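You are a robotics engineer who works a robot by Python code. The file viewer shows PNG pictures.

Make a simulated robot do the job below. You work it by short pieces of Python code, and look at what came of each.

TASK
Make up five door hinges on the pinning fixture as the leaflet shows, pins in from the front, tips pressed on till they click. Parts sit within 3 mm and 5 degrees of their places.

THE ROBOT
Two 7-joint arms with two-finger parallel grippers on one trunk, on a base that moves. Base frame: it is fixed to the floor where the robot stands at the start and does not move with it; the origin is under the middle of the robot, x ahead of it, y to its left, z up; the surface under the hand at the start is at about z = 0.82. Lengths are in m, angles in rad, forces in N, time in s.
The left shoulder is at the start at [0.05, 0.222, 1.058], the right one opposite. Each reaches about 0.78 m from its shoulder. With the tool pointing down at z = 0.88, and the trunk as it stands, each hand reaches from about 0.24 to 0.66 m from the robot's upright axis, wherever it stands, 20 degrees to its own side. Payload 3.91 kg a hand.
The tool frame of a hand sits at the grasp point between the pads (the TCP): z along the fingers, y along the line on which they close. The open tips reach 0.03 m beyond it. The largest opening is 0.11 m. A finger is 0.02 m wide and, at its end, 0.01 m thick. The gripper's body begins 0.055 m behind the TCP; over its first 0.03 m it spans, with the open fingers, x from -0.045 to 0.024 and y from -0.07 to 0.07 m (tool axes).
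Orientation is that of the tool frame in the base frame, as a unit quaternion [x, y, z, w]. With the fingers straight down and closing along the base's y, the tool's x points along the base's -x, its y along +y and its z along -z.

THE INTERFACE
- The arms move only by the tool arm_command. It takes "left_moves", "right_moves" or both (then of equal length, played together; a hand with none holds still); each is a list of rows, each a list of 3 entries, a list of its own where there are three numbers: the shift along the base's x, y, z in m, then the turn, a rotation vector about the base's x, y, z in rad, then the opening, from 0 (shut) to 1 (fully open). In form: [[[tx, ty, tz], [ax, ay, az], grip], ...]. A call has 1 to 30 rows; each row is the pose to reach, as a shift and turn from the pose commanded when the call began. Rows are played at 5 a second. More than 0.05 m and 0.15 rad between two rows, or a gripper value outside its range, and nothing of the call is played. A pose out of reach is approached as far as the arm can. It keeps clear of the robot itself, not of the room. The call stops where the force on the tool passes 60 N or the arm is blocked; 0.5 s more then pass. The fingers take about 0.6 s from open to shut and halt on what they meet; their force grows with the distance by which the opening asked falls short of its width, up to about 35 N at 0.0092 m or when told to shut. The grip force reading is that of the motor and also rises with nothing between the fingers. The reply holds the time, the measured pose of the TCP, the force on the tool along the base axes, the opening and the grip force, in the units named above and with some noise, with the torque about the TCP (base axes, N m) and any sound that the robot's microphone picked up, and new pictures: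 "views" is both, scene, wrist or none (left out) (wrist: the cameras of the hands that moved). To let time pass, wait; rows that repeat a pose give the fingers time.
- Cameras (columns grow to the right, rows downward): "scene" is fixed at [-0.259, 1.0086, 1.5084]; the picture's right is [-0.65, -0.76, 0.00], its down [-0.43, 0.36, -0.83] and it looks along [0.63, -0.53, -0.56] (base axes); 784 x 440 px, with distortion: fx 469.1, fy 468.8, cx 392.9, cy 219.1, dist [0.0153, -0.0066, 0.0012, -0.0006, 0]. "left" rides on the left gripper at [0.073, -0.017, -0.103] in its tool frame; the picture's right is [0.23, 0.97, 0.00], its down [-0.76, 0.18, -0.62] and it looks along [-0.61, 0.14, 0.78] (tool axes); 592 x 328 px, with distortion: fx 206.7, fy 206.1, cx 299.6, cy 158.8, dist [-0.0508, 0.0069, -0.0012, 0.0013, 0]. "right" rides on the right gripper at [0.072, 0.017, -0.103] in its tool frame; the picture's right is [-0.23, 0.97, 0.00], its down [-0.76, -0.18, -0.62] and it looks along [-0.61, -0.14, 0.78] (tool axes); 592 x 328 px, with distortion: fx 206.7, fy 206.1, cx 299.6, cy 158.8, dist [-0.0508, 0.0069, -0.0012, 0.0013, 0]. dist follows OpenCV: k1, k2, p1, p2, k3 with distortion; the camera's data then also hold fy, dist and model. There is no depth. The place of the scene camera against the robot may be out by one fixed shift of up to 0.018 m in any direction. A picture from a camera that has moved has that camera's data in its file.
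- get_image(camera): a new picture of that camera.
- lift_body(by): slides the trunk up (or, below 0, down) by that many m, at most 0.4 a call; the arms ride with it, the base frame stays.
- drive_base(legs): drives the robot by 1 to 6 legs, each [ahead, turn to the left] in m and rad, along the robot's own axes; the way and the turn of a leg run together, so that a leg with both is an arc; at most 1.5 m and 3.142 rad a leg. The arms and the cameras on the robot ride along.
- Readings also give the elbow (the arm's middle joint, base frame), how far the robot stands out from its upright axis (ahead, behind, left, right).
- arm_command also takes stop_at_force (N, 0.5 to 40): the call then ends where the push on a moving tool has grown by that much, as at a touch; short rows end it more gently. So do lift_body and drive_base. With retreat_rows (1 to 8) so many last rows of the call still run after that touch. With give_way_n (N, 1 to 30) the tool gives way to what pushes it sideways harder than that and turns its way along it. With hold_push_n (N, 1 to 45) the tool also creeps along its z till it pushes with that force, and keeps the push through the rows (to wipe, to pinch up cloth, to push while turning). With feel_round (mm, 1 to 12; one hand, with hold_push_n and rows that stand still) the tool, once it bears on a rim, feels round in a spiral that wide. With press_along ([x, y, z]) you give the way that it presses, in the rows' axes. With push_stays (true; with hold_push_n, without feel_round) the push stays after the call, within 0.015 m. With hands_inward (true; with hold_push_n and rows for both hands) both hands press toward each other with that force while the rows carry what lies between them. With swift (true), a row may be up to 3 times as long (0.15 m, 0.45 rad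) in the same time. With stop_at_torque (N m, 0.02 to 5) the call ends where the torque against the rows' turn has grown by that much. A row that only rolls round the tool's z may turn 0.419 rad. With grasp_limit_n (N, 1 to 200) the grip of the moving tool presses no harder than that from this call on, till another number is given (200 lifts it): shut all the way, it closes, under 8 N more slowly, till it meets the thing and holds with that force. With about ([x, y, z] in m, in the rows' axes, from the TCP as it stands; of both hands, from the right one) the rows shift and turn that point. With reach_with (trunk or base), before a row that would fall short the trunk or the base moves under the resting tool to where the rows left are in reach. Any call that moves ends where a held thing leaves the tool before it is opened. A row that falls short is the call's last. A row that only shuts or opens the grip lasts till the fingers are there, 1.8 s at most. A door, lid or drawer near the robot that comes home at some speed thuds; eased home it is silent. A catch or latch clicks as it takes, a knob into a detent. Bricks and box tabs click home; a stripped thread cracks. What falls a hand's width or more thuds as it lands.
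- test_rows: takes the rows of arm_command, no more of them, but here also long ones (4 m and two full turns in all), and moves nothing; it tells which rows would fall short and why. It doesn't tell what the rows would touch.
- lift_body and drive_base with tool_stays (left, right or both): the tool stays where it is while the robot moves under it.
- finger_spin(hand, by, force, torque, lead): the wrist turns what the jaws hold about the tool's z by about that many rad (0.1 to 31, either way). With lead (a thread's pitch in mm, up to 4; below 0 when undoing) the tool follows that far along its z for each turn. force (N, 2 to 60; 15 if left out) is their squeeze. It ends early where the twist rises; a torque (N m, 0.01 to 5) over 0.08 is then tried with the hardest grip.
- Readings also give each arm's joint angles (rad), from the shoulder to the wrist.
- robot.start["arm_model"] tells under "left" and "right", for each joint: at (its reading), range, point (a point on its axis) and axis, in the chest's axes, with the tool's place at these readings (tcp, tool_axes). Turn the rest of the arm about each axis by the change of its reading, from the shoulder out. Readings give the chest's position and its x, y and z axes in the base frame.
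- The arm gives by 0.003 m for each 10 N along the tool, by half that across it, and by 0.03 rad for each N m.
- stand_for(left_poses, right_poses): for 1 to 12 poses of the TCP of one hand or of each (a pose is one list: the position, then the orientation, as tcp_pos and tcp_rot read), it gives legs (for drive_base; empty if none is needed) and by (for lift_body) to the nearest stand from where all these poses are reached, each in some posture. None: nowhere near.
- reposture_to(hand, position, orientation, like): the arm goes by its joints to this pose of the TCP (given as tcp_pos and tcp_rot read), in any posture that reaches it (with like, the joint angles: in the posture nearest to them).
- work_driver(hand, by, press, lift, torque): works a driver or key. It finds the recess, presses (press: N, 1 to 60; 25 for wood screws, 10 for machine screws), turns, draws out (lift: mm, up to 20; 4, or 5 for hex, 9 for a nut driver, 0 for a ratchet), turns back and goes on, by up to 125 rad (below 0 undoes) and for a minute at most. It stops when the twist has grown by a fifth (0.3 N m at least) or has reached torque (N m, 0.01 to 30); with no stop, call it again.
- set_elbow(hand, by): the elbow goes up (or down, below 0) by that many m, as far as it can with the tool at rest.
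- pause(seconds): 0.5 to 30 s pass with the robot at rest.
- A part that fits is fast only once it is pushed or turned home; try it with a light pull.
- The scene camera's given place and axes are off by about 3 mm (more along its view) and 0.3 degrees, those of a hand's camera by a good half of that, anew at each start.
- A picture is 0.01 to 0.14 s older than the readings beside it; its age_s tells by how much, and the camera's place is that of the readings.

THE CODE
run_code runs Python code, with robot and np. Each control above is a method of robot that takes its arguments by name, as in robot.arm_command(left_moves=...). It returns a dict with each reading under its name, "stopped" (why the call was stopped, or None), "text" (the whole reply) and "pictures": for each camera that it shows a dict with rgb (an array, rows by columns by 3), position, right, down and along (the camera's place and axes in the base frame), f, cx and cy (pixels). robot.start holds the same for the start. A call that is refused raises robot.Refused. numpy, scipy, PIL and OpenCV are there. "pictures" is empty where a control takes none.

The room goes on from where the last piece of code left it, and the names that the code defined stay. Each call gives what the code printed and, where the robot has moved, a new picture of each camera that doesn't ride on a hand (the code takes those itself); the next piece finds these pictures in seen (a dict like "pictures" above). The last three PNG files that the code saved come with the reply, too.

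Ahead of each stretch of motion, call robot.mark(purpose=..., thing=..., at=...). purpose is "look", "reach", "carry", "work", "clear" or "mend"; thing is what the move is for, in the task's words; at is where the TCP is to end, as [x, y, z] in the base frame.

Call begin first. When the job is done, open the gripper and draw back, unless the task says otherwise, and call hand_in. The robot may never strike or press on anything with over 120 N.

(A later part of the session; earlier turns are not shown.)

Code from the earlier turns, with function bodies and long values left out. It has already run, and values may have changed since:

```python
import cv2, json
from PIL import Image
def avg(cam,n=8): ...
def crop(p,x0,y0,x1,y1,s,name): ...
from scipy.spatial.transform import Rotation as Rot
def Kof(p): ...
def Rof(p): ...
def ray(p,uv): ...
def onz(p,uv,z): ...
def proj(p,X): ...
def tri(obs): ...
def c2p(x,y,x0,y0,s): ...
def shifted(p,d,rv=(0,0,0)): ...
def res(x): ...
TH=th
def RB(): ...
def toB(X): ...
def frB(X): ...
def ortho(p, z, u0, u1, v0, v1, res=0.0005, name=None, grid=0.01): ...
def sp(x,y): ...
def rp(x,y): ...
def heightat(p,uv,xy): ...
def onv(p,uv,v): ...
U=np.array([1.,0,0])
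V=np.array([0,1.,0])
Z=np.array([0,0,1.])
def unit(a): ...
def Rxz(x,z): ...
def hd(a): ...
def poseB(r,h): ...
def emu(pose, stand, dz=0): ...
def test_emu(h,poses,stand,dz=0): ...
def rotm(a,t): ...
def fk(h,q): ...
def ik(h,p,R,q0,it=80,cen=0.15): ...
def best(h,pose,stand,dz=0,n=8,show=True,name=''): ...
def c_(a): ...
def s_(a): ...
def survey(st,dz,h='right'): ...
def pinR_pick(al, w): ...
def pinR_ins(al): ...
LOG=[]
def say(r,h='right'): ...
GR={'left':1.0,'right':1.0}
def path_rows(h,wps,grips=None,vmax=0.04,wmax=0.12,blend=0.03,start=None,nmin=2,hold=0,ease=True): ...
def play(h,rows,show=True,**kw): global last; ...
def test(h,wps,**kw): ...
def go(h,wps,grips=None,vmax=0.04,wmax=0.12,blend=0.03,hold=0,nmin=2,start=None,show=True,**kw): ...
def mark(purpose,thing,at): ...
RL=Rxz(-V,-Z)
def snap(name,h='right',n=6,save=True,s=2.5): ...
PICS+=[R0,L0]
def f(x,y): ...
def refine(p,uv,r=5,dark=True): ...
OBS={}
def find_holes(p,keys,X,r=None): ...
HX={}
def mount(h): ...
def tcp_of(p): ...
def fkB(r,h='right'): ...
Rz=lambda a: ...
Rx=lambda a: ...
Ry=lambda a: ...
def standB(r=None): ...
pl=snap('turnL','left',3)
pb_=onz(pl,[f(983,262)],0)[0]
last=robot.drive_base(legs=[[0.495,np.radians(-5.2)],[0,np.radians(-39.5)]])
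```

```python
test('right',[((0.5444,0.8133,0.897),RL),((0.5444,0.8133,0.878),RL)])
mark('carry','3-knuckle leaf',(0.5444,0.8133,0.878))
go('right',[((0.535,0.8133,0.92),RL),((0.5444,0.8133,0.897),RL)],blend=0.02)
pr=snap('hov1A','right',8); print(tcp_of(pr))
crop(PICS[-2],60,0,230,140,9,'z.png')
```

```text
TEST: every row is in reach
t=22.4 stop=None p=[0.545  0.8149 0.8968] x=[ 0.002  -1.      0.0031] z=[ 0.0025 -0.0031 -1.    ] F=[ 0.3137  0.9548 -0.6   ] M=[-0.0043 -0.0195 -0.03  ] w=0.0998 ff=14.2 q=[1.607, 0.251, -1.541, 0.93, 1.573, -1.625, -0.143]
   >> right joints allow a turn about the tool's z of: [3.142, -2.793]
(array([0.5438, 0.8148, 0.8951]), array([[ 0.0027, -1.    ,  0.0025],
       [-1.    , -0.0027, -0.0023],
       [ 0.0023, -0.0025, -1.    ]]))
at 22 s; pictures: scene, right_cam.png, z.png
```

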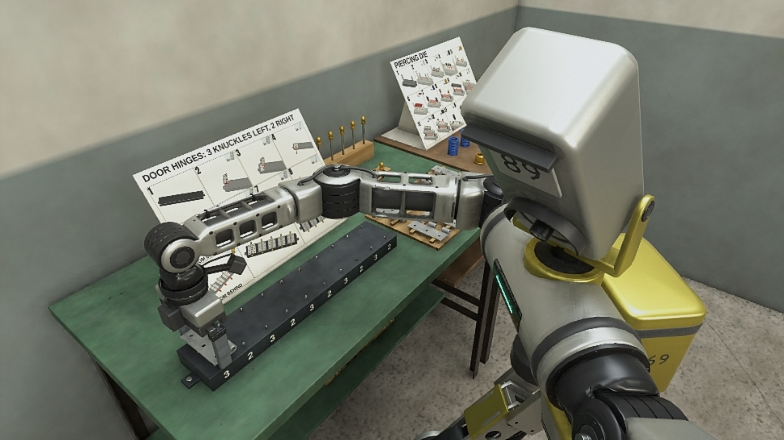

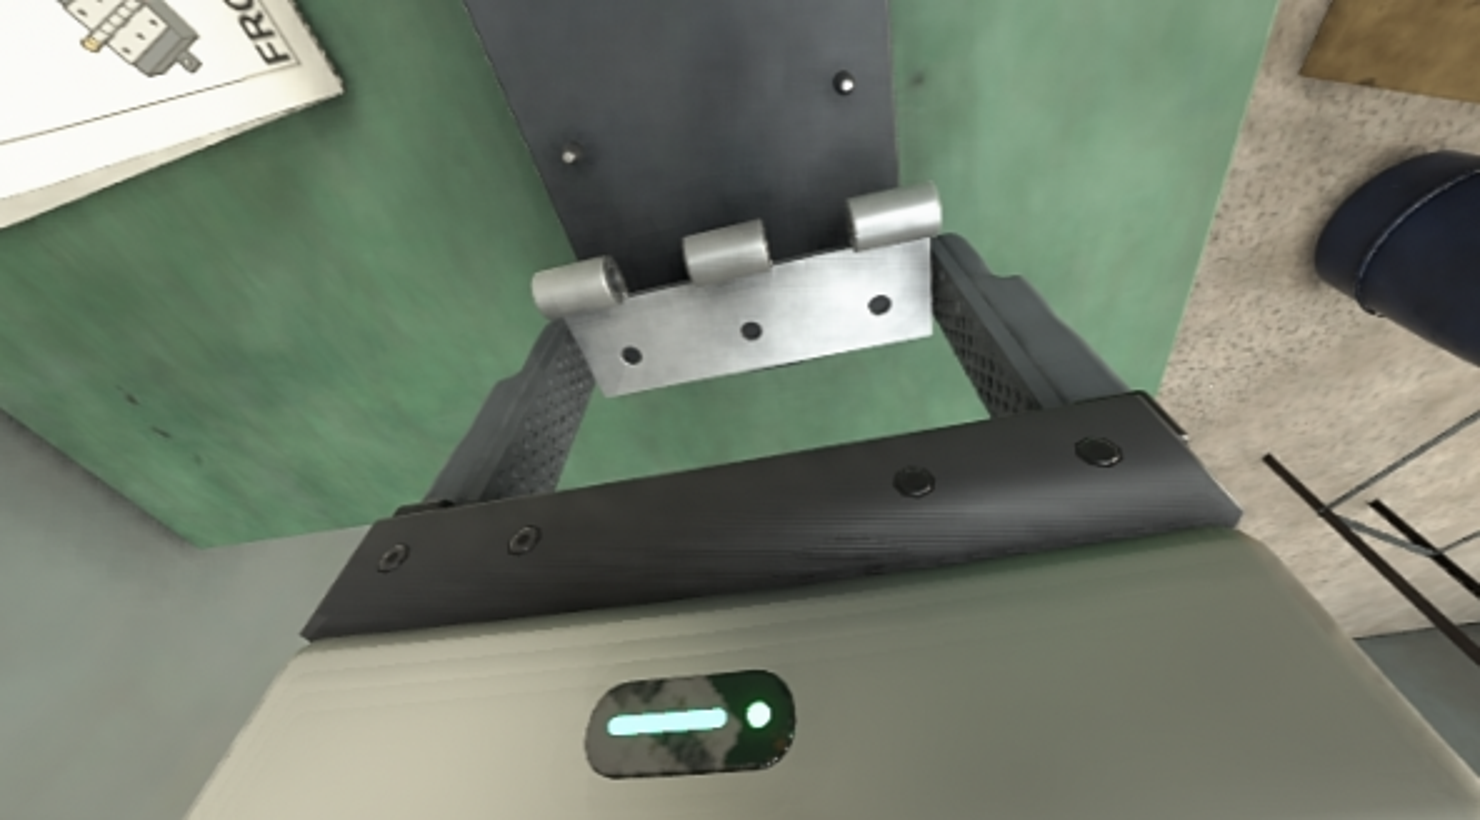

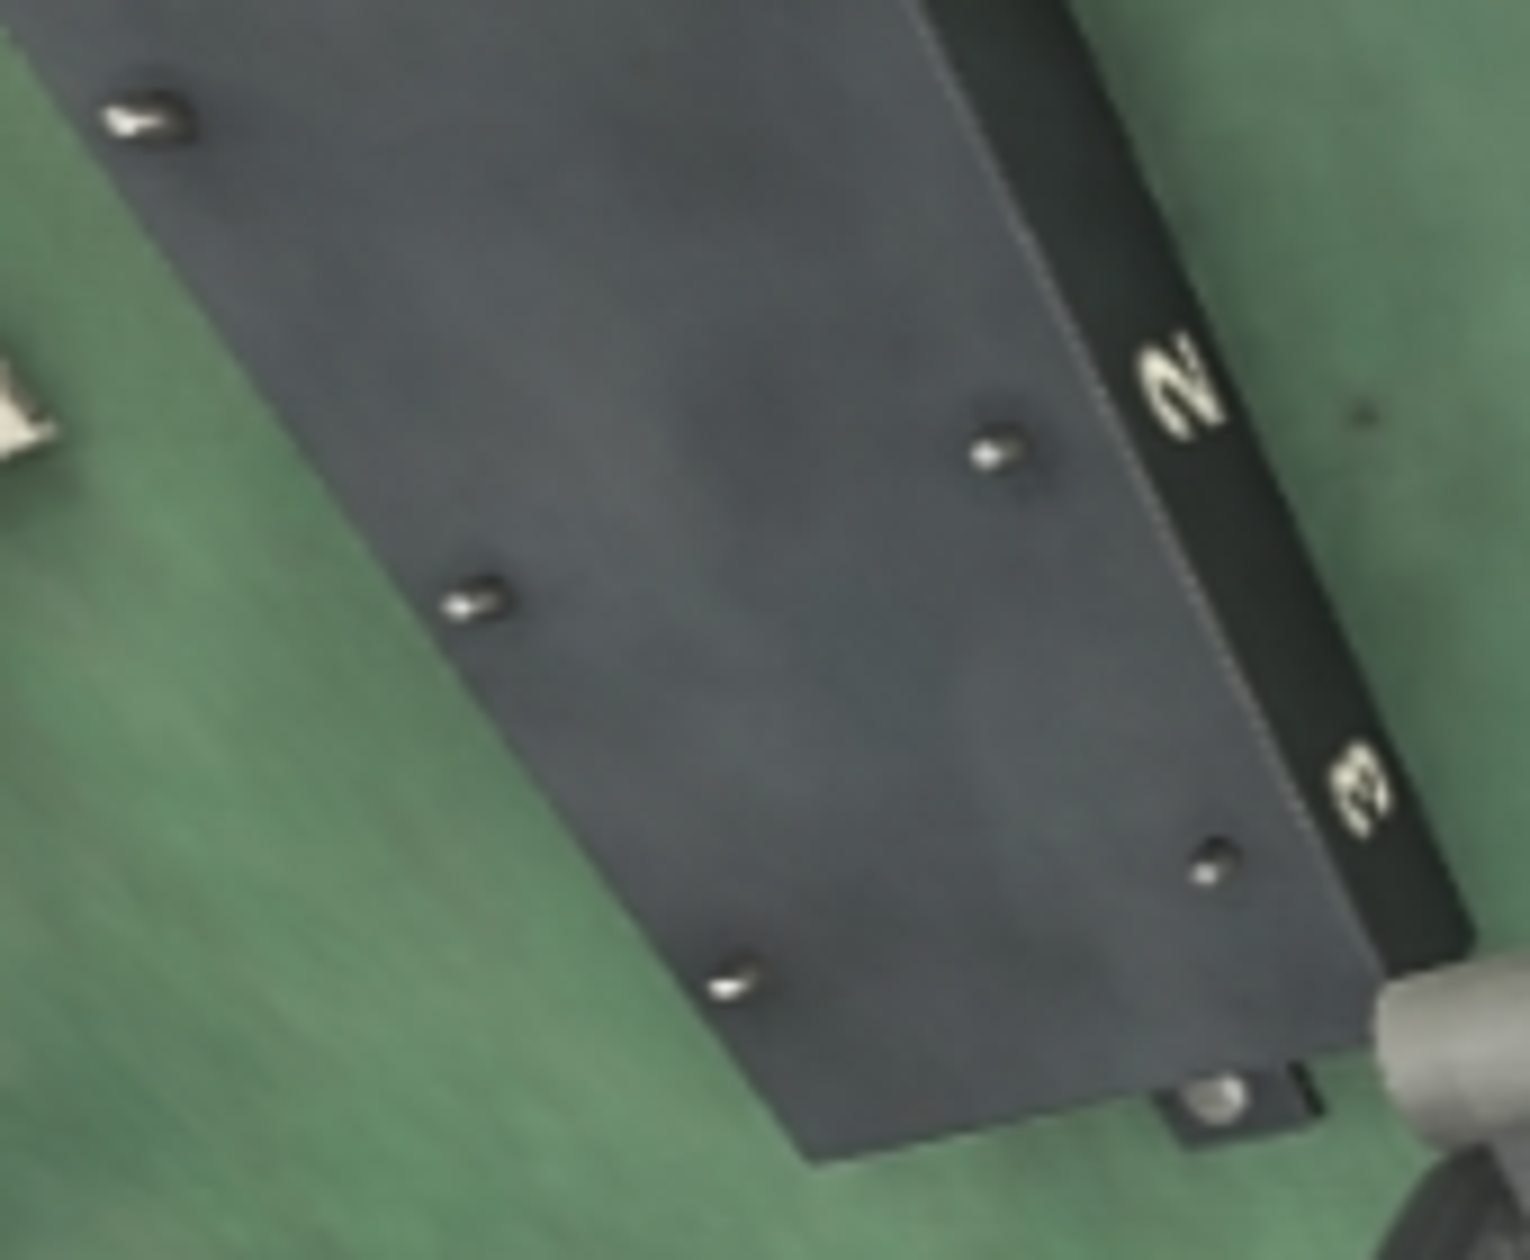

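```python
def tiles(p,centers,r=12,s=16,name='z.png',marks=None,gain=1.0,cols=4):
    ims=[]
    for i,c in enumerate(centers):
        x,y=int(round(c[0])),int(round(c[1]))
        a=np.pad(p['rgb'],((r,r),(r,r),(0,0)),mode='edge')[y:y+2*r+1,x:x+2*r+1]*gain
        w=cv2.resize(np.clip(a,0,255).astype(np.uint8),None,fx=s,fy=s,interpolation=cv2.INTER_CUBIC)
        if marks is not None:
            for m in marks:
                m=np.atleast_2d(m)
                q=((m-[x-r,y-r]+.5)*s-.5)
                if len(q)==1: cv2.drawMarker(w,tuple(np.round(q[0]).astype(int).tolist()),(255,0,0),0,9,1)
                else: cv2.polylines(w,[np.round(q).astype(np.int32)],False,(255,0,0),1)
        cv2.putText(w,f'{x-r},{y-r}',(2,12),0,0.45,(255,255,0),1)
        ims.append(w)
    while len(ims)%cols and len(ims)>cols: ims.append(ims[0]*0)
    Image.fromarray(np.vstack([np.hstack(ims[i:i+cols]) for i in range(0,len(ims),cols)])).save(name)
def circ(c,rad,n=Z,k=25):
    n=unit(n); a=unit(np.cross(n,U if abs(n[0])<0.9 else V)); b=np.cross(n,a); t=np.linspace(0,2*np.pi,k)
    return np.array(c)+rad*(np.outer(np.cos(t),a)+np.outer(np.sin(t),b))
def pB(p,X): return proj(p,frB(X))
h1=PICS[-1]
hs=[refine(h1,OBS['gripA4',('A4',j)],7,'blue') for j in range(3)]
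print(hs,[OBS['gripA4',('A4',j)] for j in range(3)])
tiles(h1,[f(845,84),f(570,155)],r=10,s=30,gain=1.6,name='z.png')
tiles(h1,hs,r=10,s=24,marks=hs,name='z2.png')
```

```text
[array([351.5025, 121.5925]), array([299.8022, 131.8284]), array([252.2327, 141.6705])] [array([351.4937, 121.5867]), array([299.9808, 131.7525]), array([252.2572, 141.5271])]
at 22 s; pictures: z.png, z2.png
```

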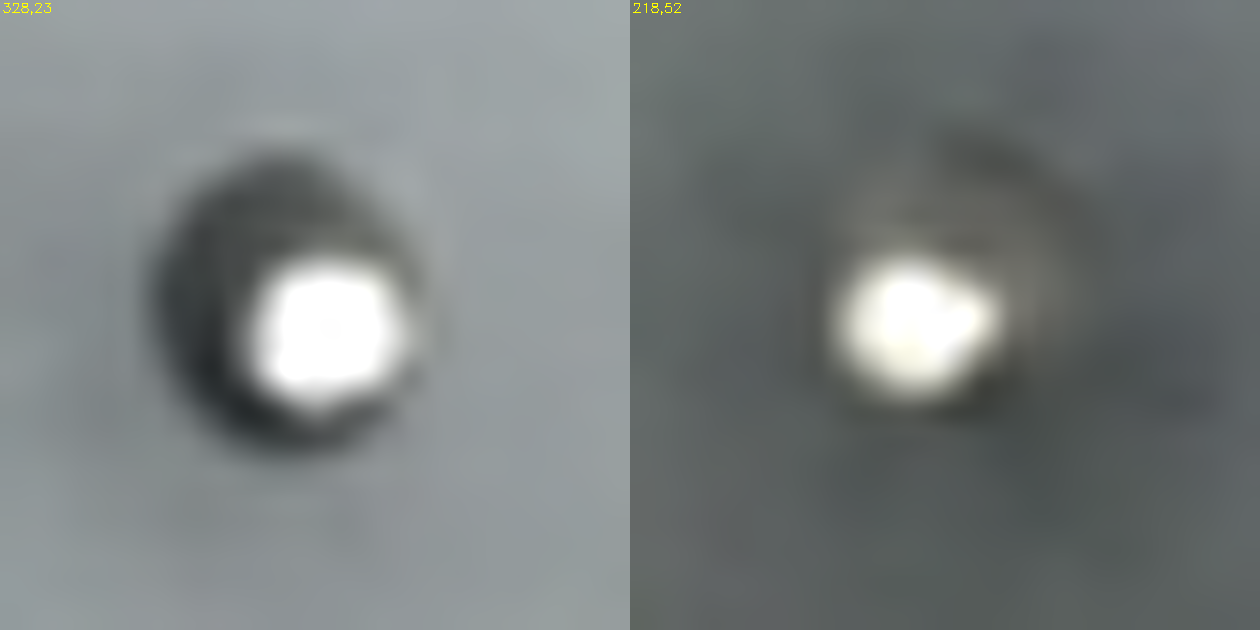

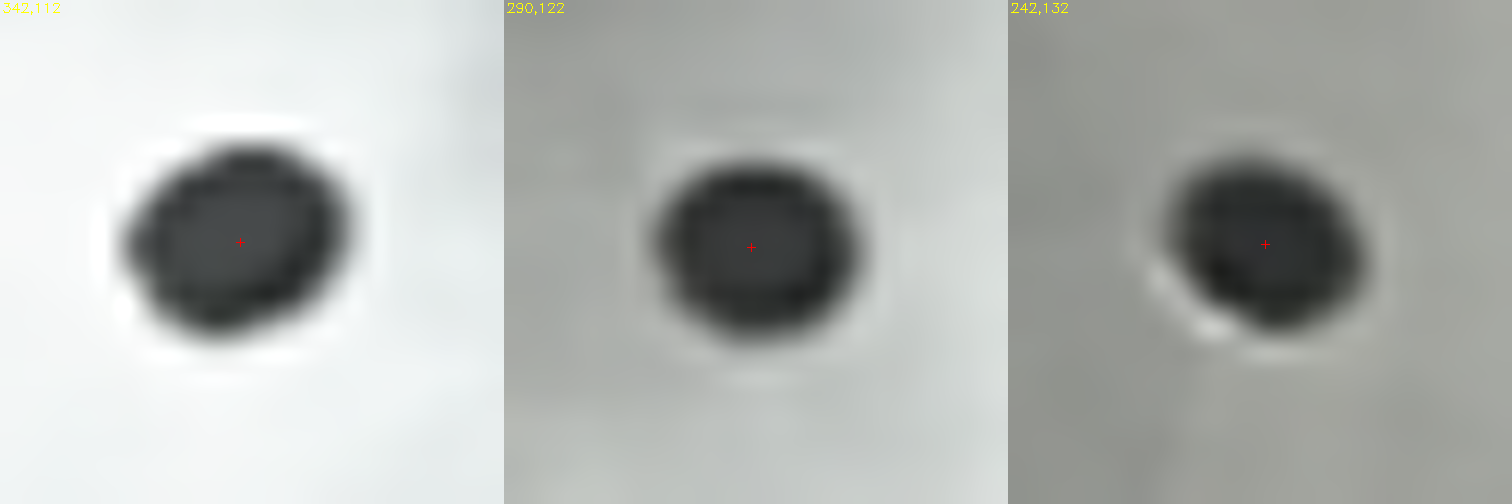

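```python
def pair_level(p,a,b,L=0.072):
    d=ray(p,[a,b]); e=d/-d[:,2:3]; t=L/np.linalg.norm(e[0]-e[1])
    return toB(p['position']+e*t)
pg=pair_level(h1,(338.33,33.57),(226.77,62.43)); print('pegs',pg)
ho=pair_level(h1,hs[0],hs[2]); print('holes',ho, toB(onz(h1,[hs[1]],ho[0,2])))
s1=PICS[-2]
def z9(x,y): return c2p(x,y,60,0,9)
print(pair_level(s1,z9(985,455),z9(457,607)),pair_level(s1,z9(1206,874),z9(721,987)))
print('tri',toB(tri([(s1,z9(985,455)),(h1,(338.33,33.57))])[0]),toB(tri([(s1,z9(457,607)),(h1,(226.77,62.43))])[0]))
print('fixture top corner',toB(onz(s1,[z9(813,1163),z9(1375,975),z9(915,5),z9(5,35)],0.852)))
print('edges h1',toB(onz(h1,[f(465,2),f(578,258),f(887,2),f(899,185)],0.852)))
print('plate corners',toB(onz(h1,[f(606,397),f(932,333),f(567,320),f(930,240)],ho[0,2])))
```

```text
pegs [[0.5091 0.7631 0.8579]
 [0.5811 0.763  0.8579]]
holes [[0.5084 0.8153 0.8736]
 [0.5804 0.8156 0.8736]] [[0.5446 0.8154 0.8736]]
[[0.5112 0.7624 0.8596]
 [0.5832 0.7621 0.8596]] [[0.51   0.8117 0.8613]
 [0.582  0.8114 0.8613]]
tri [0.5096 0.7623 0.8623] [0.5784 0.7619 0.8648]
fixture top corner [[0.5957 0.8414 0.852 ]
 [0.5002 0.8323 0.852 ]
 [0.4993 0.7231 0.852 ]
 [0.5961 0.7018 0.852 ]]
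edges h1 [[0.5924 0.7261 0.852 ]
 [0.5926 0.7914 0.852 ]
 [0.4971 0.7491 0.852 ]
 [0.497  0.7916 0.852 ]]
plate corners [[0.594  0.8287 0.8736]
 [0.4945 0.8277 0.8736]
 [0.5939 0.8005 0.8736]
 [0.4946 0.7996 0.8736]]
at 22 s; pictures: none, as the robot has not moved
```

```python
def peg_top(p,uv,r=4.5):
    g=p['rgb'].mean(2); x,y=uv
    xi,yi=int(round(x)),int(round(y)); R_=7
    gp=np.pad(g,12,mode='edge')
    w=cv2.GaussianBlur(gp[yi+12-R_:yi+12+R_+1,xi+12-R_:xi+12+R_+1].astype(np.float32),(0,0),1.0)
    j,i=np.unravel_index(w.argmax(),w.shape); x,y=xi-R_+i,yi-R_+j
    for it in range(3):
        xi,yi=int(round(x)),int(round(y))
        w=gp[yi+12-R_:yi+12+R_+1,xi+12-R_:xi+12+R_+1]; yy,xx=np.mgrid[yi-R_:yi+R_+1,xi-R_:xi+R_+1]
        d=np.hypot(xx-x,yy-y); bg=np.median(w[(d>4)&(d<7)]); mx=w[d<3].max()
        a=np.clip((w-bg)/(mx-bg)*2.5-0.75,0,1)*(d<r)
        x=(a*xx).sum()/a.sum(); y=(a*yy).sum()/a.sum()
    return np.array([x,y])
print(peg_top(h1,(338,33)),peg_top(h1,(227,62)))
def leaf_err(p,huv,vrow,vref,show=True):
    """huv: pixel guesses of near and far hole; vrow: target peg row; vref: a visible peg row"""
    hs=[refine(p,u,7,'blue') for u in huv]
    ho=pair_level(p,*hs)
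    pu=[peg_top(p,pB(p,[u,vref,0.858])[0]) for u in (0.509,0.581)]
    pg=pair_level(p,*pu)
    tgt=pg+[0,vrow-vref,0]
    d=(tgt-ho).mean(0); yaw=((pg[1,1]-pg[0,1])-(ho[1,1]-ho[0,1]))/0.072
    print('pegs',pg.ravel(),'holes',ho.ravel(),'\n shift',d*1000,'yaw',round(yaw,4))
    if show: tiles(p,list(hs)+pu,r=10,s=14,marks=list(hs)+pu,name='z.png')
    return d,yaw,hs
def rel(h,dp,rv=(0,0,0),**kw):
    p0,R0_=poseB(last,h)
    return go(h,[(p0+np.array(dp),Rot.from_rotvec(rv).as_matrix()@R0_)],**kw)
huvA=[hs[0],hs[2]]
d,yaw,_=leaf_err(h1,huvA,0.814,0.764,show=False)
rel('right',[d[0],d[1],-0.0105],(0,0,yaw*0.7),vmax=0.008)
pr=snap('hov1A2','right',8,save=False)
d,yaw,_=leaf_err(pr,huvA,0.814,0.764)
```

```text
[338.4233  33.6511] [227.1011  62.2971]
pegs [0.509  0.7632 0.8575 0.581  0.763  0.8575] holes [0.5084 0.8153 0.8736 0.5804 0.8156 0.8736] 
 shift [  0.5174  -2.3537 -16.0636] yaw -0.0075
t=23.3 stop=None p=[0.545  0.8112 0.8869] x=[-0.008  -1.      0.0028] z=[-0.0003 -0.0028 -1.    ] F=[ 0.4882 -0.108  -0.2   ] M=[-0.025  0.026 -0.03 ] w=0.0998 ff=14.2 q=[1.604, 0.269, -1.574, 0.955, 1.592, -1.595, -0.127]
   >> right joints allow a turn about the tool's z of: [3.142, -2.793]
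pegs [0.5106 0.7628 0.8595 0.5826 0.7627 0.8595] holes [0.5104 0.812  0.8655 0.5824 0.8118 0.8655] 
 shift [ 0.2221  0.8585 -5.9694] yaw 0.0023
at 23 s; pictures: scene, z.png
```

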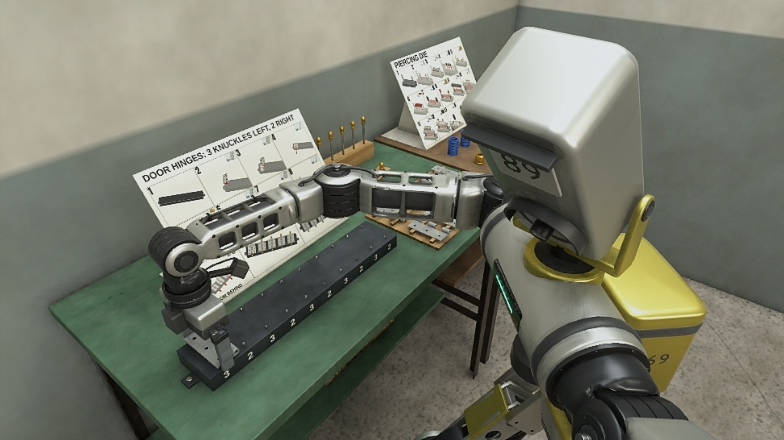

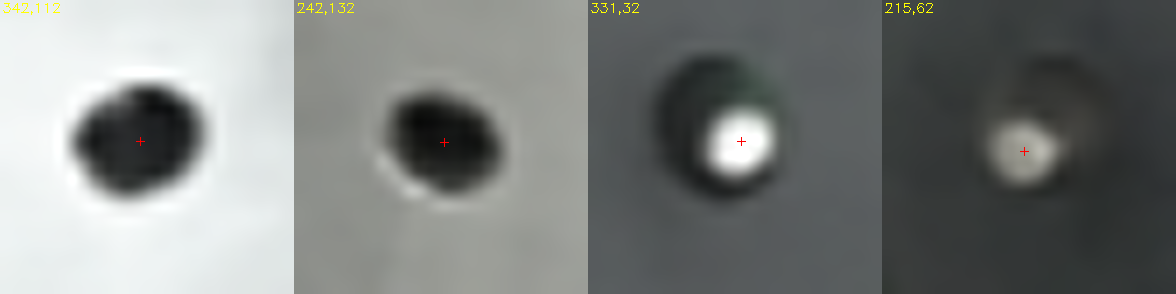

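```python
def rows_rel(shifts,g,rv=(0,0,0)): return [[list(frB(s)),list(frB(rv)),g] for s in shifts]
rows=rows_rel([(0.0001,0.0005,-0.002)]+[(0.0001,0.0005,-0.002*k) for k in range(2,8)],0.0)
play('right',rows,stop_at_force=5)
pr=snap('set1A','right',8)
d,yaw,_=leaf_err(pr,huvA,0.814,0.764)
```

```text
t=25.2 stop=stopped in row 7 (right hand): the force on the tool changed by as much as was asked; the commanded pose now lies on the row's line, as far along as the tool got p=[0.5451 0.81   0.8768] x=[-0.008  -1.      0.0013] z=[-0.0016 -0.0012 -1.    ] F=[0.0536 0.7051 0.4   ] M=[0.0368 0.0738 0.01  ] w=0.0998 ff=13.5 q=[1.585, 0.265, -1.573, 0.946, 1.58, -1.581, -0.131]
   >> right joints allow a turn about the tool's z of: [3.142, -2.793]
   >> stopped in row 7 (right hand): the force on the tool changed by as much as was asked; the commanded pose now lies on the row's line, as far along as the tool got
pegs [0.5101 0.7613 0.8605 0.5821 0.7612 0.8605] holes [0.5103 0.8108 0.8577 0.5823 0.8106 0.8577] 
 shift [-0.2381  0.5945  2.8953] yaw 0.0021
at 25 s; pictures: scene, right_cam.png, z.png
```

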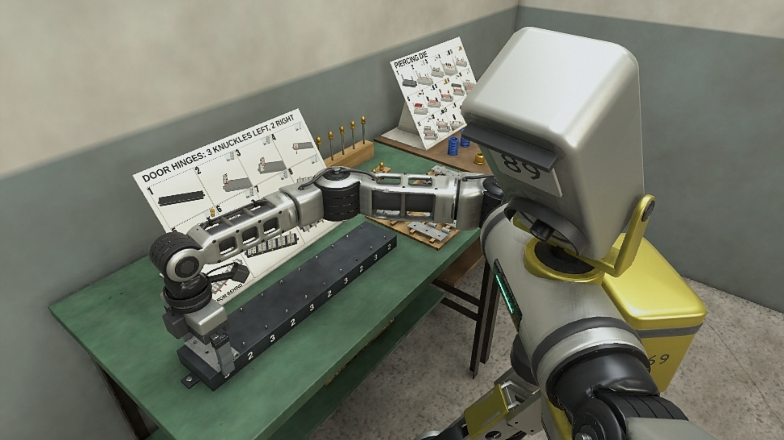

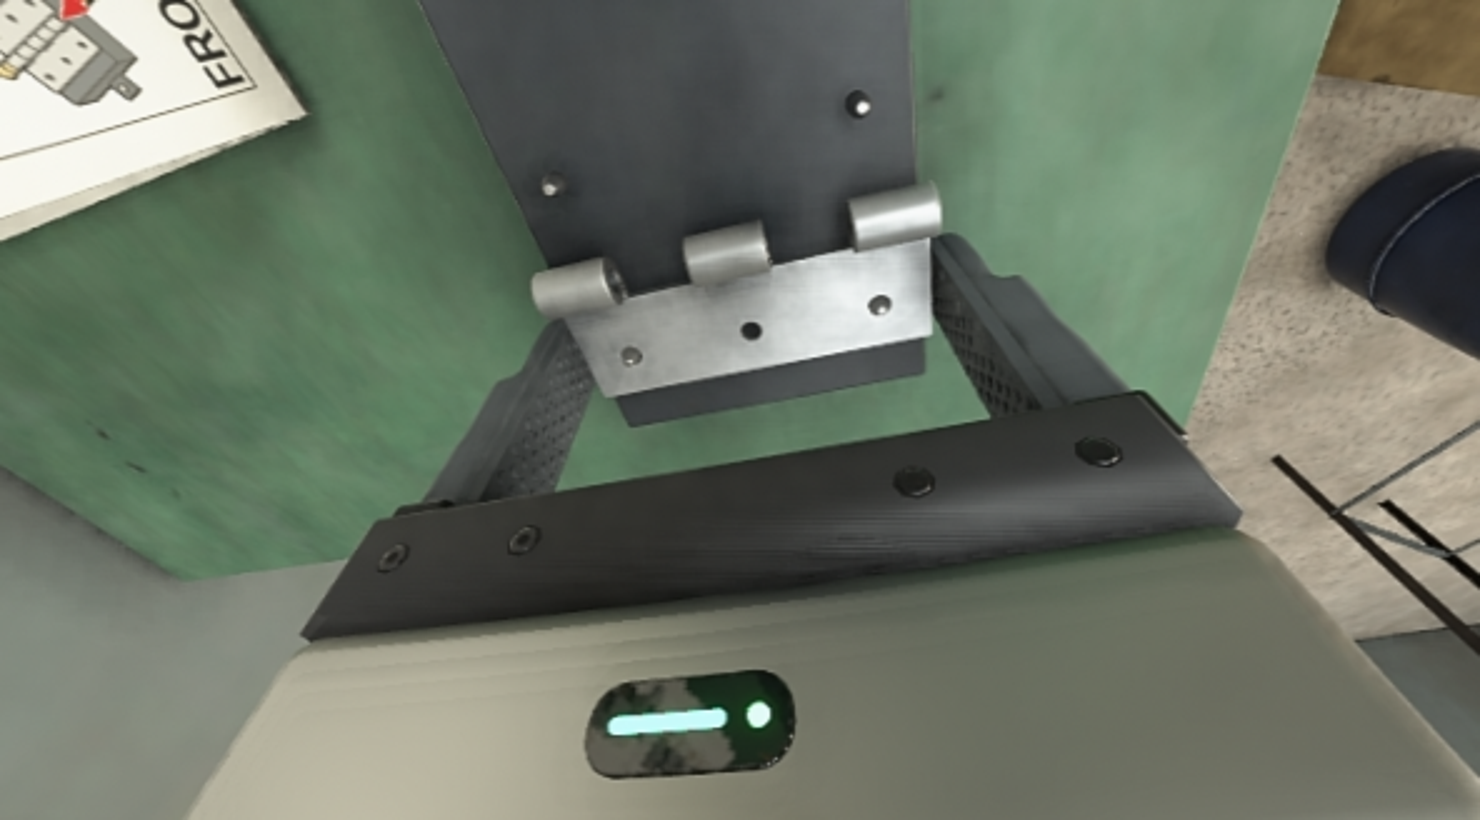

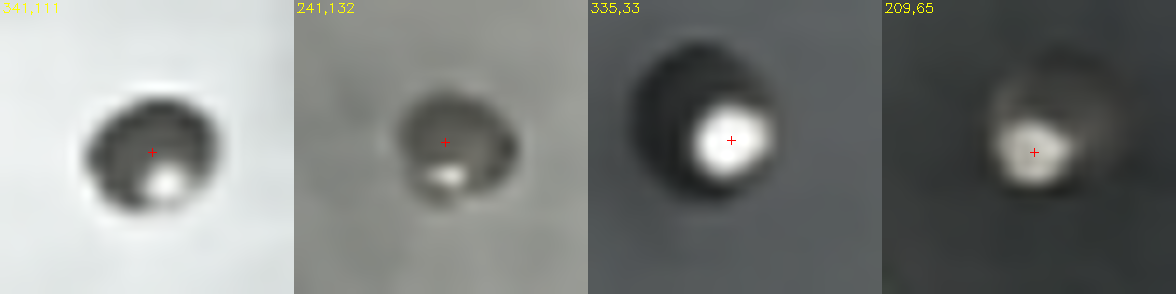

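```python
p0,_=poseB(last,'right')
wB=[(p0+[0,0,0.04],RL),((0.56,0.55,0.94),RL),((0.58,0.28,0.93),RL),((0.580,0.2425,0.895),RL)]
test('right',wB+[((0.580,0.2425,0.8595),RL)])
```

```text
TEST: every row is in reach
at 25 s; pictures: scene
```

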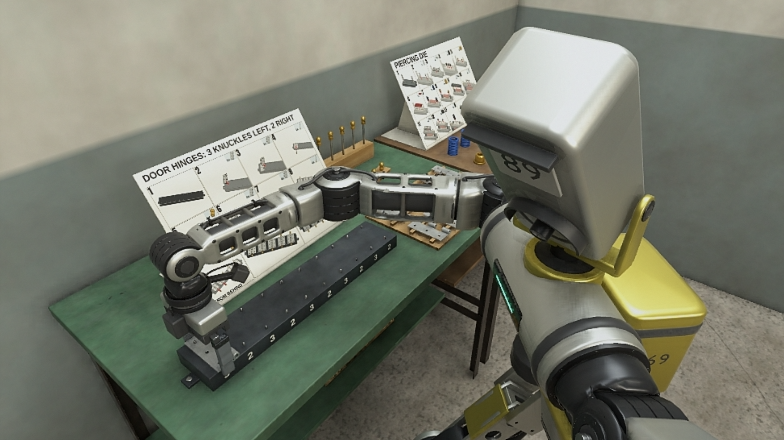

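```python
def setgrip(h,g,**kw):
    global last
    r=robot.arm_command(**{h+'_moves':[[[0,0,0],[0,0,0],g]]},**kw); last=r; GR[h]=g; LOG.append(r['text']); return r
mark('clear','3-knuckle leaf',p0+[0,0,0.04])
setgrip('right',1.0)
pr=snap('rel1A','right',6,save=False)
mark('reach','2-knuckle leaf',(0.580,0.2425,0.8595))
go('right',wB,vmax=0.045,blend=0.03); print(toB(last['right_elbow']),last['chest position'])
pr=snap('hovB0','right',6); print(tcp_of(pr))
find_holes(pr,[('B0',j) for j in range(3)],HX)
```

```text
t=29.5 stop=None p=[0.5801 0.2441 0.895 ] x=[ 0.002  -1.     -0.0038] z=[ 0.0047  0.0038 -1.    ] F=[ 0.1521 -0.2385  0.    ] M=[-0.0217 -0.0054  0.    ] w=0.1101 ff=0.1 q=[1.688, 2.039, -1.546, 1.913, 1.566, -1.705, -0.949]
   >> right joints allow a turn about the tool's z of: [3.84, -1.92]
[0.3347 0.0938 1.0467] [-0.0647, 0.4984, 1.0582]
(array([0.5788, 0.244 , 0.8946]), array([[ 0.0031, -1.    ,  0.0045],
       [-1.    , -0.0031,  0.0044],
       [-0.0044, -0.0045, -1.    ]]))
('B0', 0) [-1.12 -0.23] [0.5449 0.2396 0.836 ]
('B0', 1) [-1.32 -0.2 ] [0.581  0.2396 0.836 ]
('B0', 2) [-1.53 -0.16] [0.6172 0.2396 0.836 ]
at 29 s; pictures: scene, right_cam.png
```

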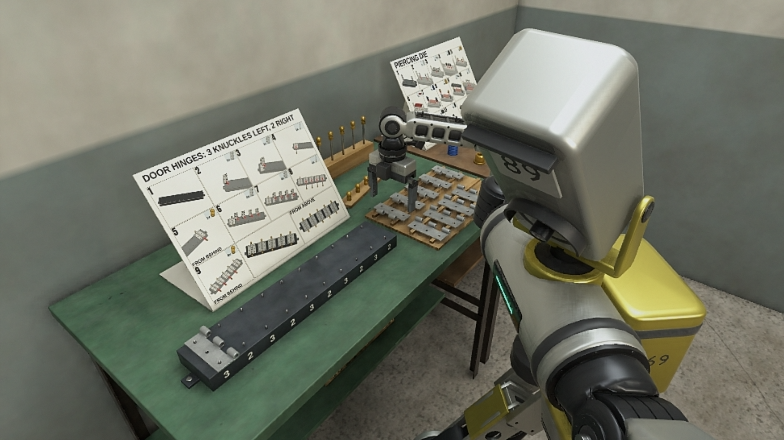

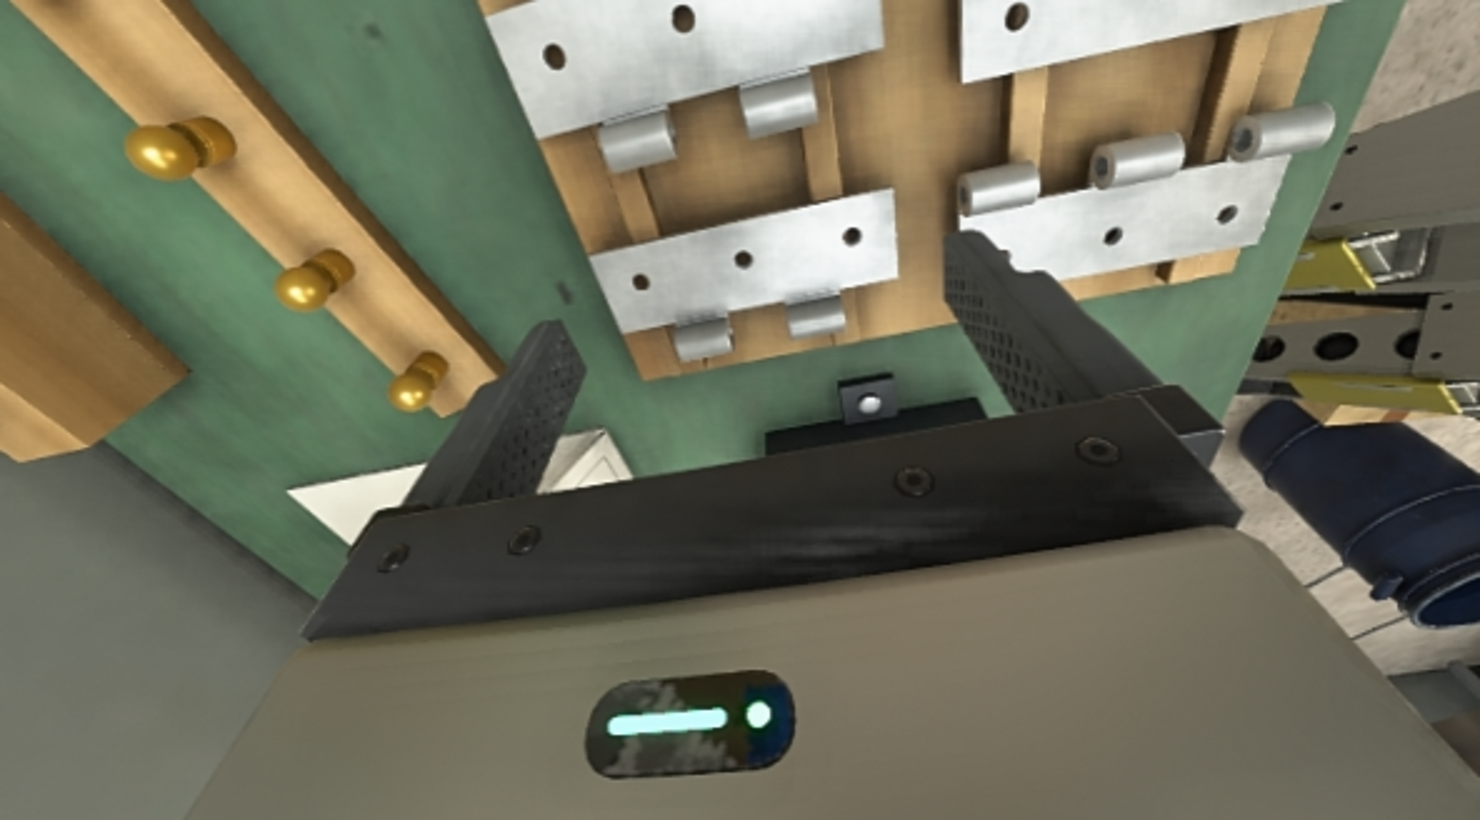

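```python
def pick_leaf(key,p,side):
    hs=[refine(p,proj(p,HX[key,j])[0],6.5,'blue') for j in (0,2)]
    ho=pair_level(p,*hs); tp,Rt=tcp_of(p)
    c=ho.mean(0); yaw=(ho[1,1]-ho[0,1])/0.072
    tgt=c+[-0.0006,side*0.0025,0.0218]
    Rg=Rz(np.degrees(yaw))@RL
    d=tgt-tp; rv=Rot.from_matrix(Rg@Rt.T).as_rotvec()
    print('leaf',c,'yaw',round(yaw,4),'shift',d*1000,'rot',rv)
    assert abs(d[0])<0.008 and abs(d[1])<0.008 and -0.06<d[2]<-0.01 and abs(c[2]-0.837)<0.005
    rv*=0.6
    n=4
    fr=[(0.6,0.3),(1,0.62),(1,0.88),(1,1)]
    rows=[[list(frB([d[0]*a,d[1]*a,d[2]*b])),list(frB(rv*a)),1.0] for a,b in fr]
    r=play('right',rows,stop_at_force=8)
    assert not r['stopped']
    r=setgrip('right',0.0,grasp_limit_n=15); say(r)
    q=snap('grip'+key,'right',6,save=False)
    return q
q=pick_leaf('B0',pr,+1)
crop(q,0,0,592,328,2.5,'right_cam.png')
huvB=[refine(q,proj(q,HX['B0',j])[0],7,'blue') for j in (0,2)]; print(huvB,pair_level(q,*huvB),tcp_of(q)[0])
```

```text
leaf [0.581  0.2392 0.8368] yaw -0.0007 shift [  1.5757  -2.2876 -36.0242] rot [-0.0044  0.0045 -0.0038]
t=31.4 stop=None p=[0.5825 0.2406 0.8598] x=[ 0.002  -1.      0.0025] z=[-0.0031 -0.0025 -1.    ] F=[-0.1305  0.3361 -0.4   ] M=[-0.0022 -0.0098  0.01  ] w=0.1101 ff=0.1 q=[1.653, 2.04, -1.646, 1.897, 1.536, -1.583, -0.963]
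   >> right joints allow a turn about the tool's z of: [3.84, -1.92]
t=32.3 stop=None p=[0.5824 0.2405 0.8599] x=[ 0.002  -1.      0.0025] z=[-0.0031 -0.0025 -1.    ] F=[ 0.0976 -0.0216 -0.8   ] M=[ 0.0152 -0.0238 -0.04  ] w=0.0997 ff=14.3 q=[1.653, 2.04, -1.646, 1.897, 1.536, -1.583, -0.963]
   >> right joints allow a turn about the tool's z of: [3.84, -1.92]
[array([351.1362, 118.2798]), array([251.1938, 138.7498])] [[0.5462 0.239  0.8381]
 [0.6182 0.2391 0.8381]] [0.5818 0.2406 0.8599]
at 32 s; pictures: scene, right_cam.png
```

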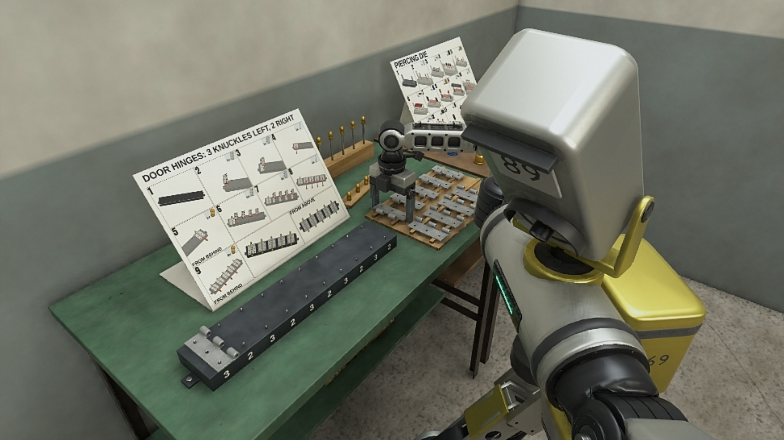

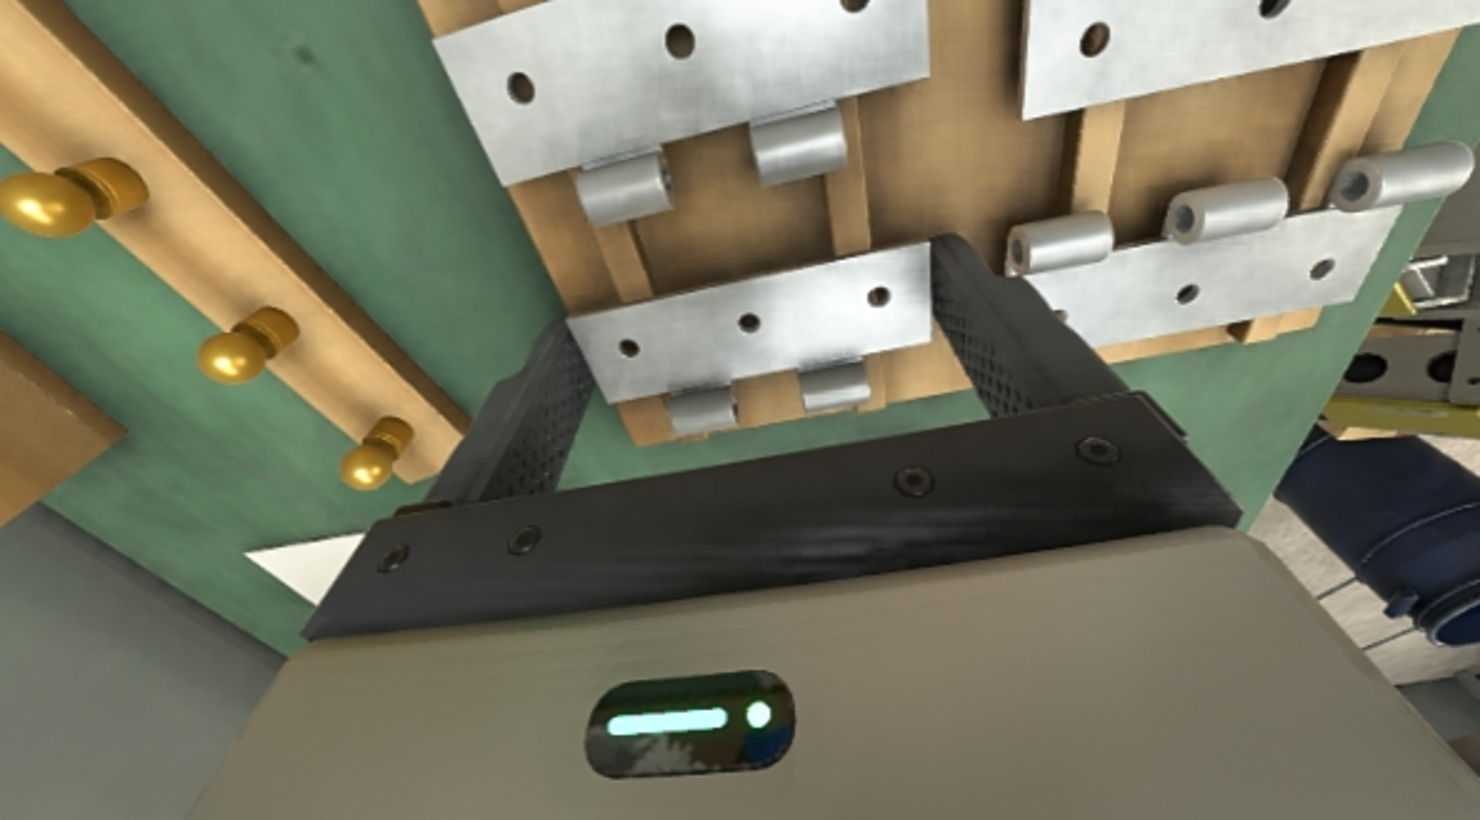

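```python
p0,_=poseB(last,'right')
mark('carry','2-knuckle leaf',(0.545,0.7635,0.877))
go('right',[(p0+[0,0,0.045],RL),((0.565,0.34,0.935),RL),((0.545,0.72,0.925),RL),((0.545,0.7635,0.896),RL)],vmax=0.045,blend=0.025)
pr=snap('hov1B','right',8); print(tcp_of(pr))
d,yaw,hsB=leaf_err(pr,huvB,0.763,0.713)
```

```text
t=35.7 stop=None p=[0.5445 0.7661 0.8971] x=[ 0.0032 -1.     -0.0009] z=[ 0.0044  0.001  -1.    ] F=[ 0.5202  0.4994 -1.    ] M=[-0.0217 -0.0054  0.01  ] w=0.0997 ff=14.9 q=[1.627, 0.454, -1.567, 1.227, 1.604, -1.611, -0.047]
   >> right joints allow a turn about the tool's z of: [2.967, -2.967]
(array([0.5427, 0.7646, 0.8953]), array([[ 0.0024, -1.    ,  0.0037],
       [-1.    , -0.0024,  0.0015],
       [-0.0015, -0.0037, -1.    ]]))
pegs [0.508  0.7116 0.8587 0.58   0.7115 0.8587] holes [0.5072 0.7628 0.8735 0.5792 0.7631 0.8735] 
 shift [  0.7882  -1.4293 -14.7791] yaw -0.0063
at 36 s; pictures: scene, right_cam.png, z.png
```

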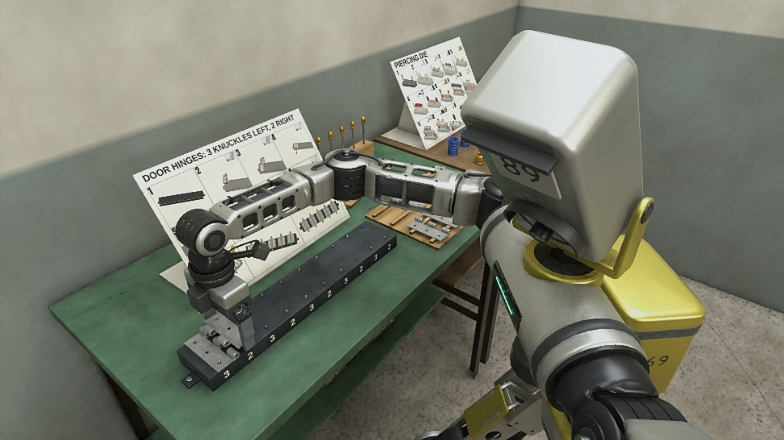

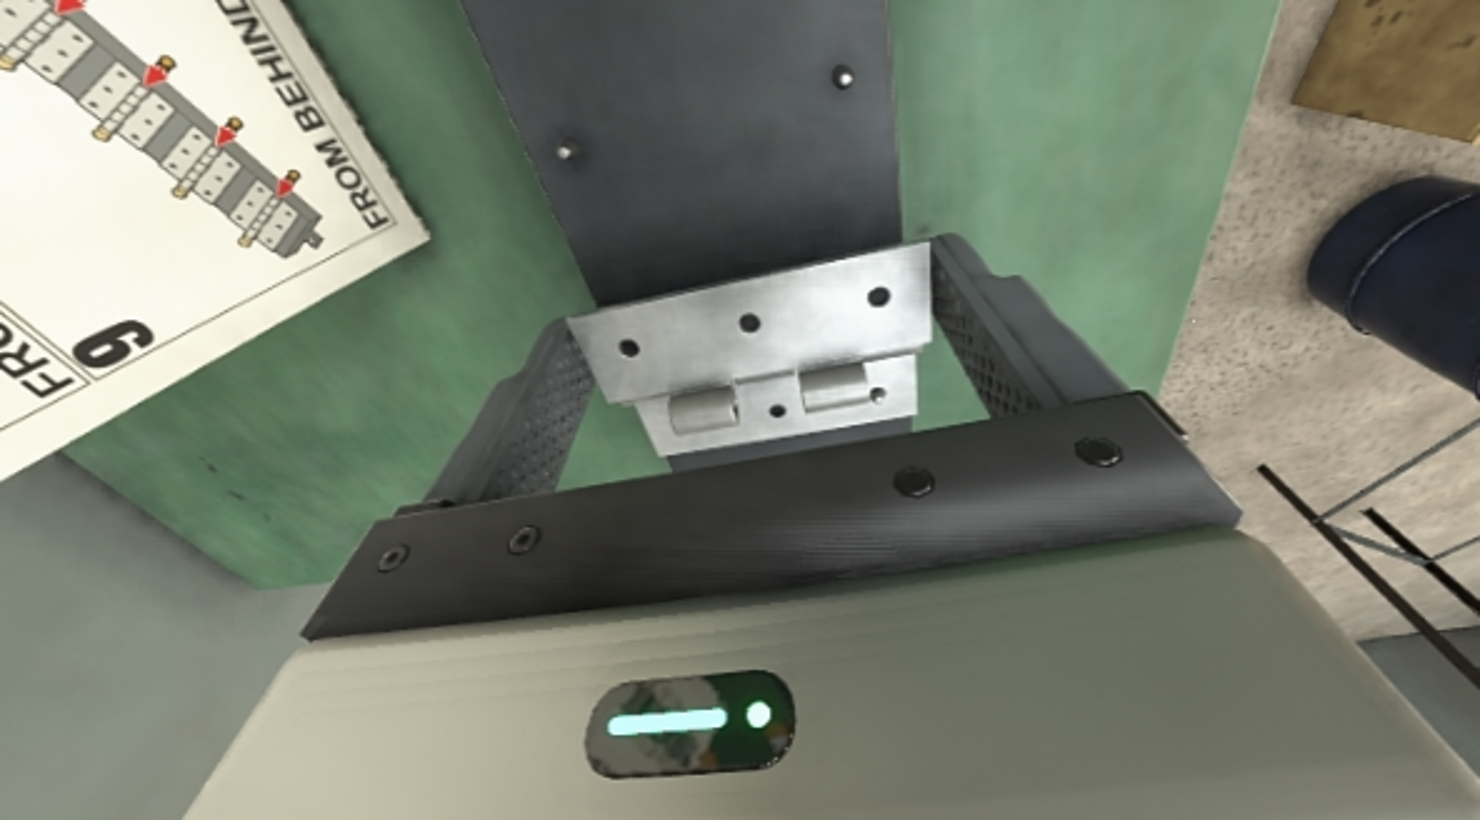

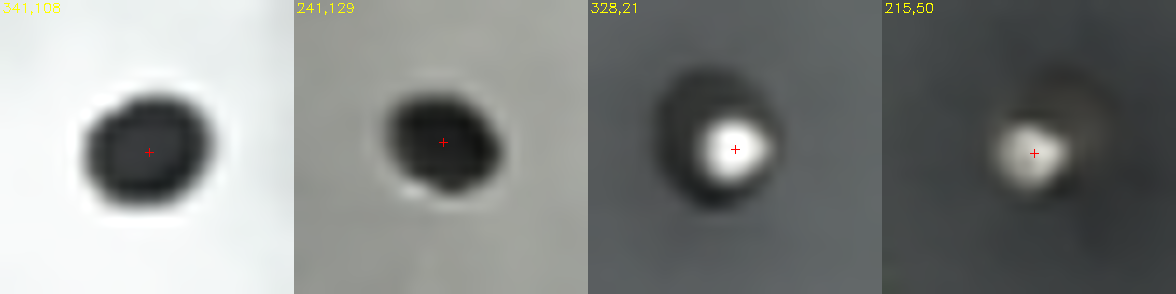

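```python
rel('right',[d[0]*0.9,d[1]*0.8,-0.003],(0,0,-0.002),vmax=0.008)
pr=snap('hov1B2','right',8,save=False)
d,yaw,hsB=leaf_err(pr,huvB,0.763,0.713)
print('A mid hole',toB(onz(pr,[refine(pr,pB(pr,[0.545,0.812,0.856])[0],5,'blue')],0.8587-0.003)))
```

```text
t=36.4 stop=None p=[0.546  0.7635 0.8932] x=[ 0.0032 -1.     -0.0009] z=[ 0.0044  0.001  -1.    ] F=[-0.0536 -0.7051 -0.8   ] M=[-0.0119 -0.0076 -0.02  ] w=0.0997 ff=14.6 q=[1.62, 0.459, -1.569, 1.232, 1.6, -1.606, -0.049]
   >> right joints allow a turn about the tool's z of: [2.967, -2.967]
pegs [0.51   0.711  0.8598 0.582  0.7108 0.8598] holes [0.5102 0.7611 0.8708 0.5822 0.7614 0.8708] 
 shift [ -0.2498  -0.3709 -11.029 ] yaw -0.006
A mid hole [[0.5462 0.811  0.8557]]
at 36 s; pictures: scene, z.png
```

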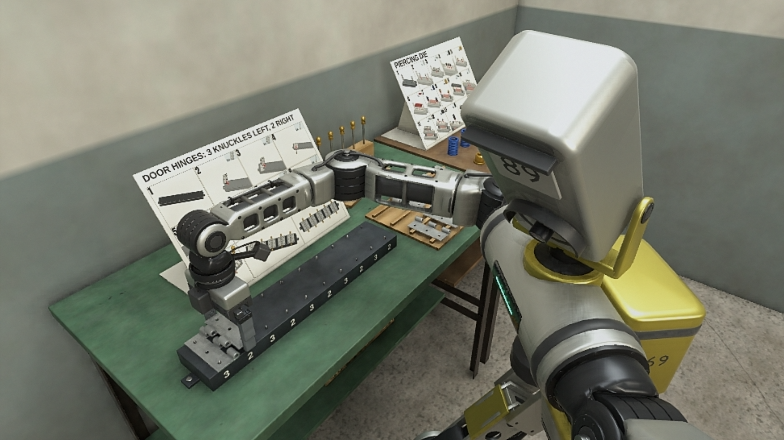

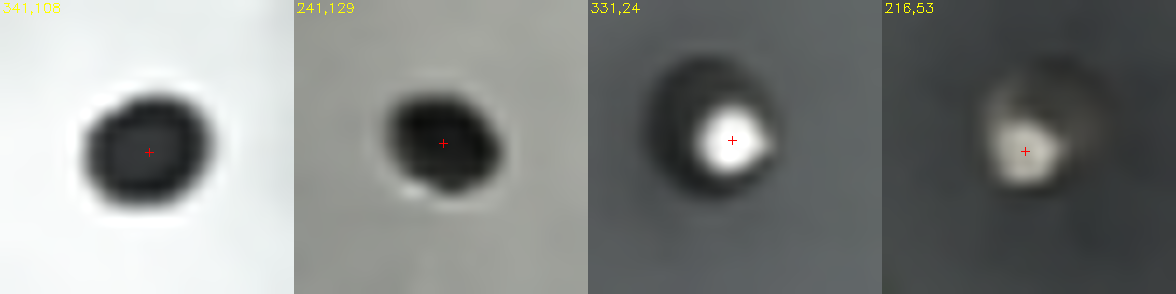

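```python
rows=rows_rel([(0,-0.0001,-0.003*k) for k in range(1,7)],0.0)
play('right',rows,stop_at_force=5)
pr=snap('set1B','right',8)
d,yaw,_=leaf_err(pr,huvB,0.763,0.713)
```

```text
t=37.8 stop=None p=[0.5454 0.7647 0.8779] x=[ 0.0032 -1.     -0.0041] z=[ 0.0019  0.0041 -1.    ] F=[ 0.597  -0.5418  2.9   ] M=[-0.0696  0.2407  0.01  ] w=0.0997 ff=14.3 q=[1.592, 0.463, -1.573, 1.236, 1.585, -1.581, -0.047]
   >> right joints allow a turn about the tool's z of: [2.967, -2.967]
pegs [0.5094 0.7119 0.86   0.5814 0.7116 0.86  ] holes [0.5094 0.7616 0.8564 0.5814 0.7618 0.8564] 
 shift [0.0959 0.0771 3.6368] yaw -0.0075
at 38 s; pictures: scene, right_cam.png, z.png
```

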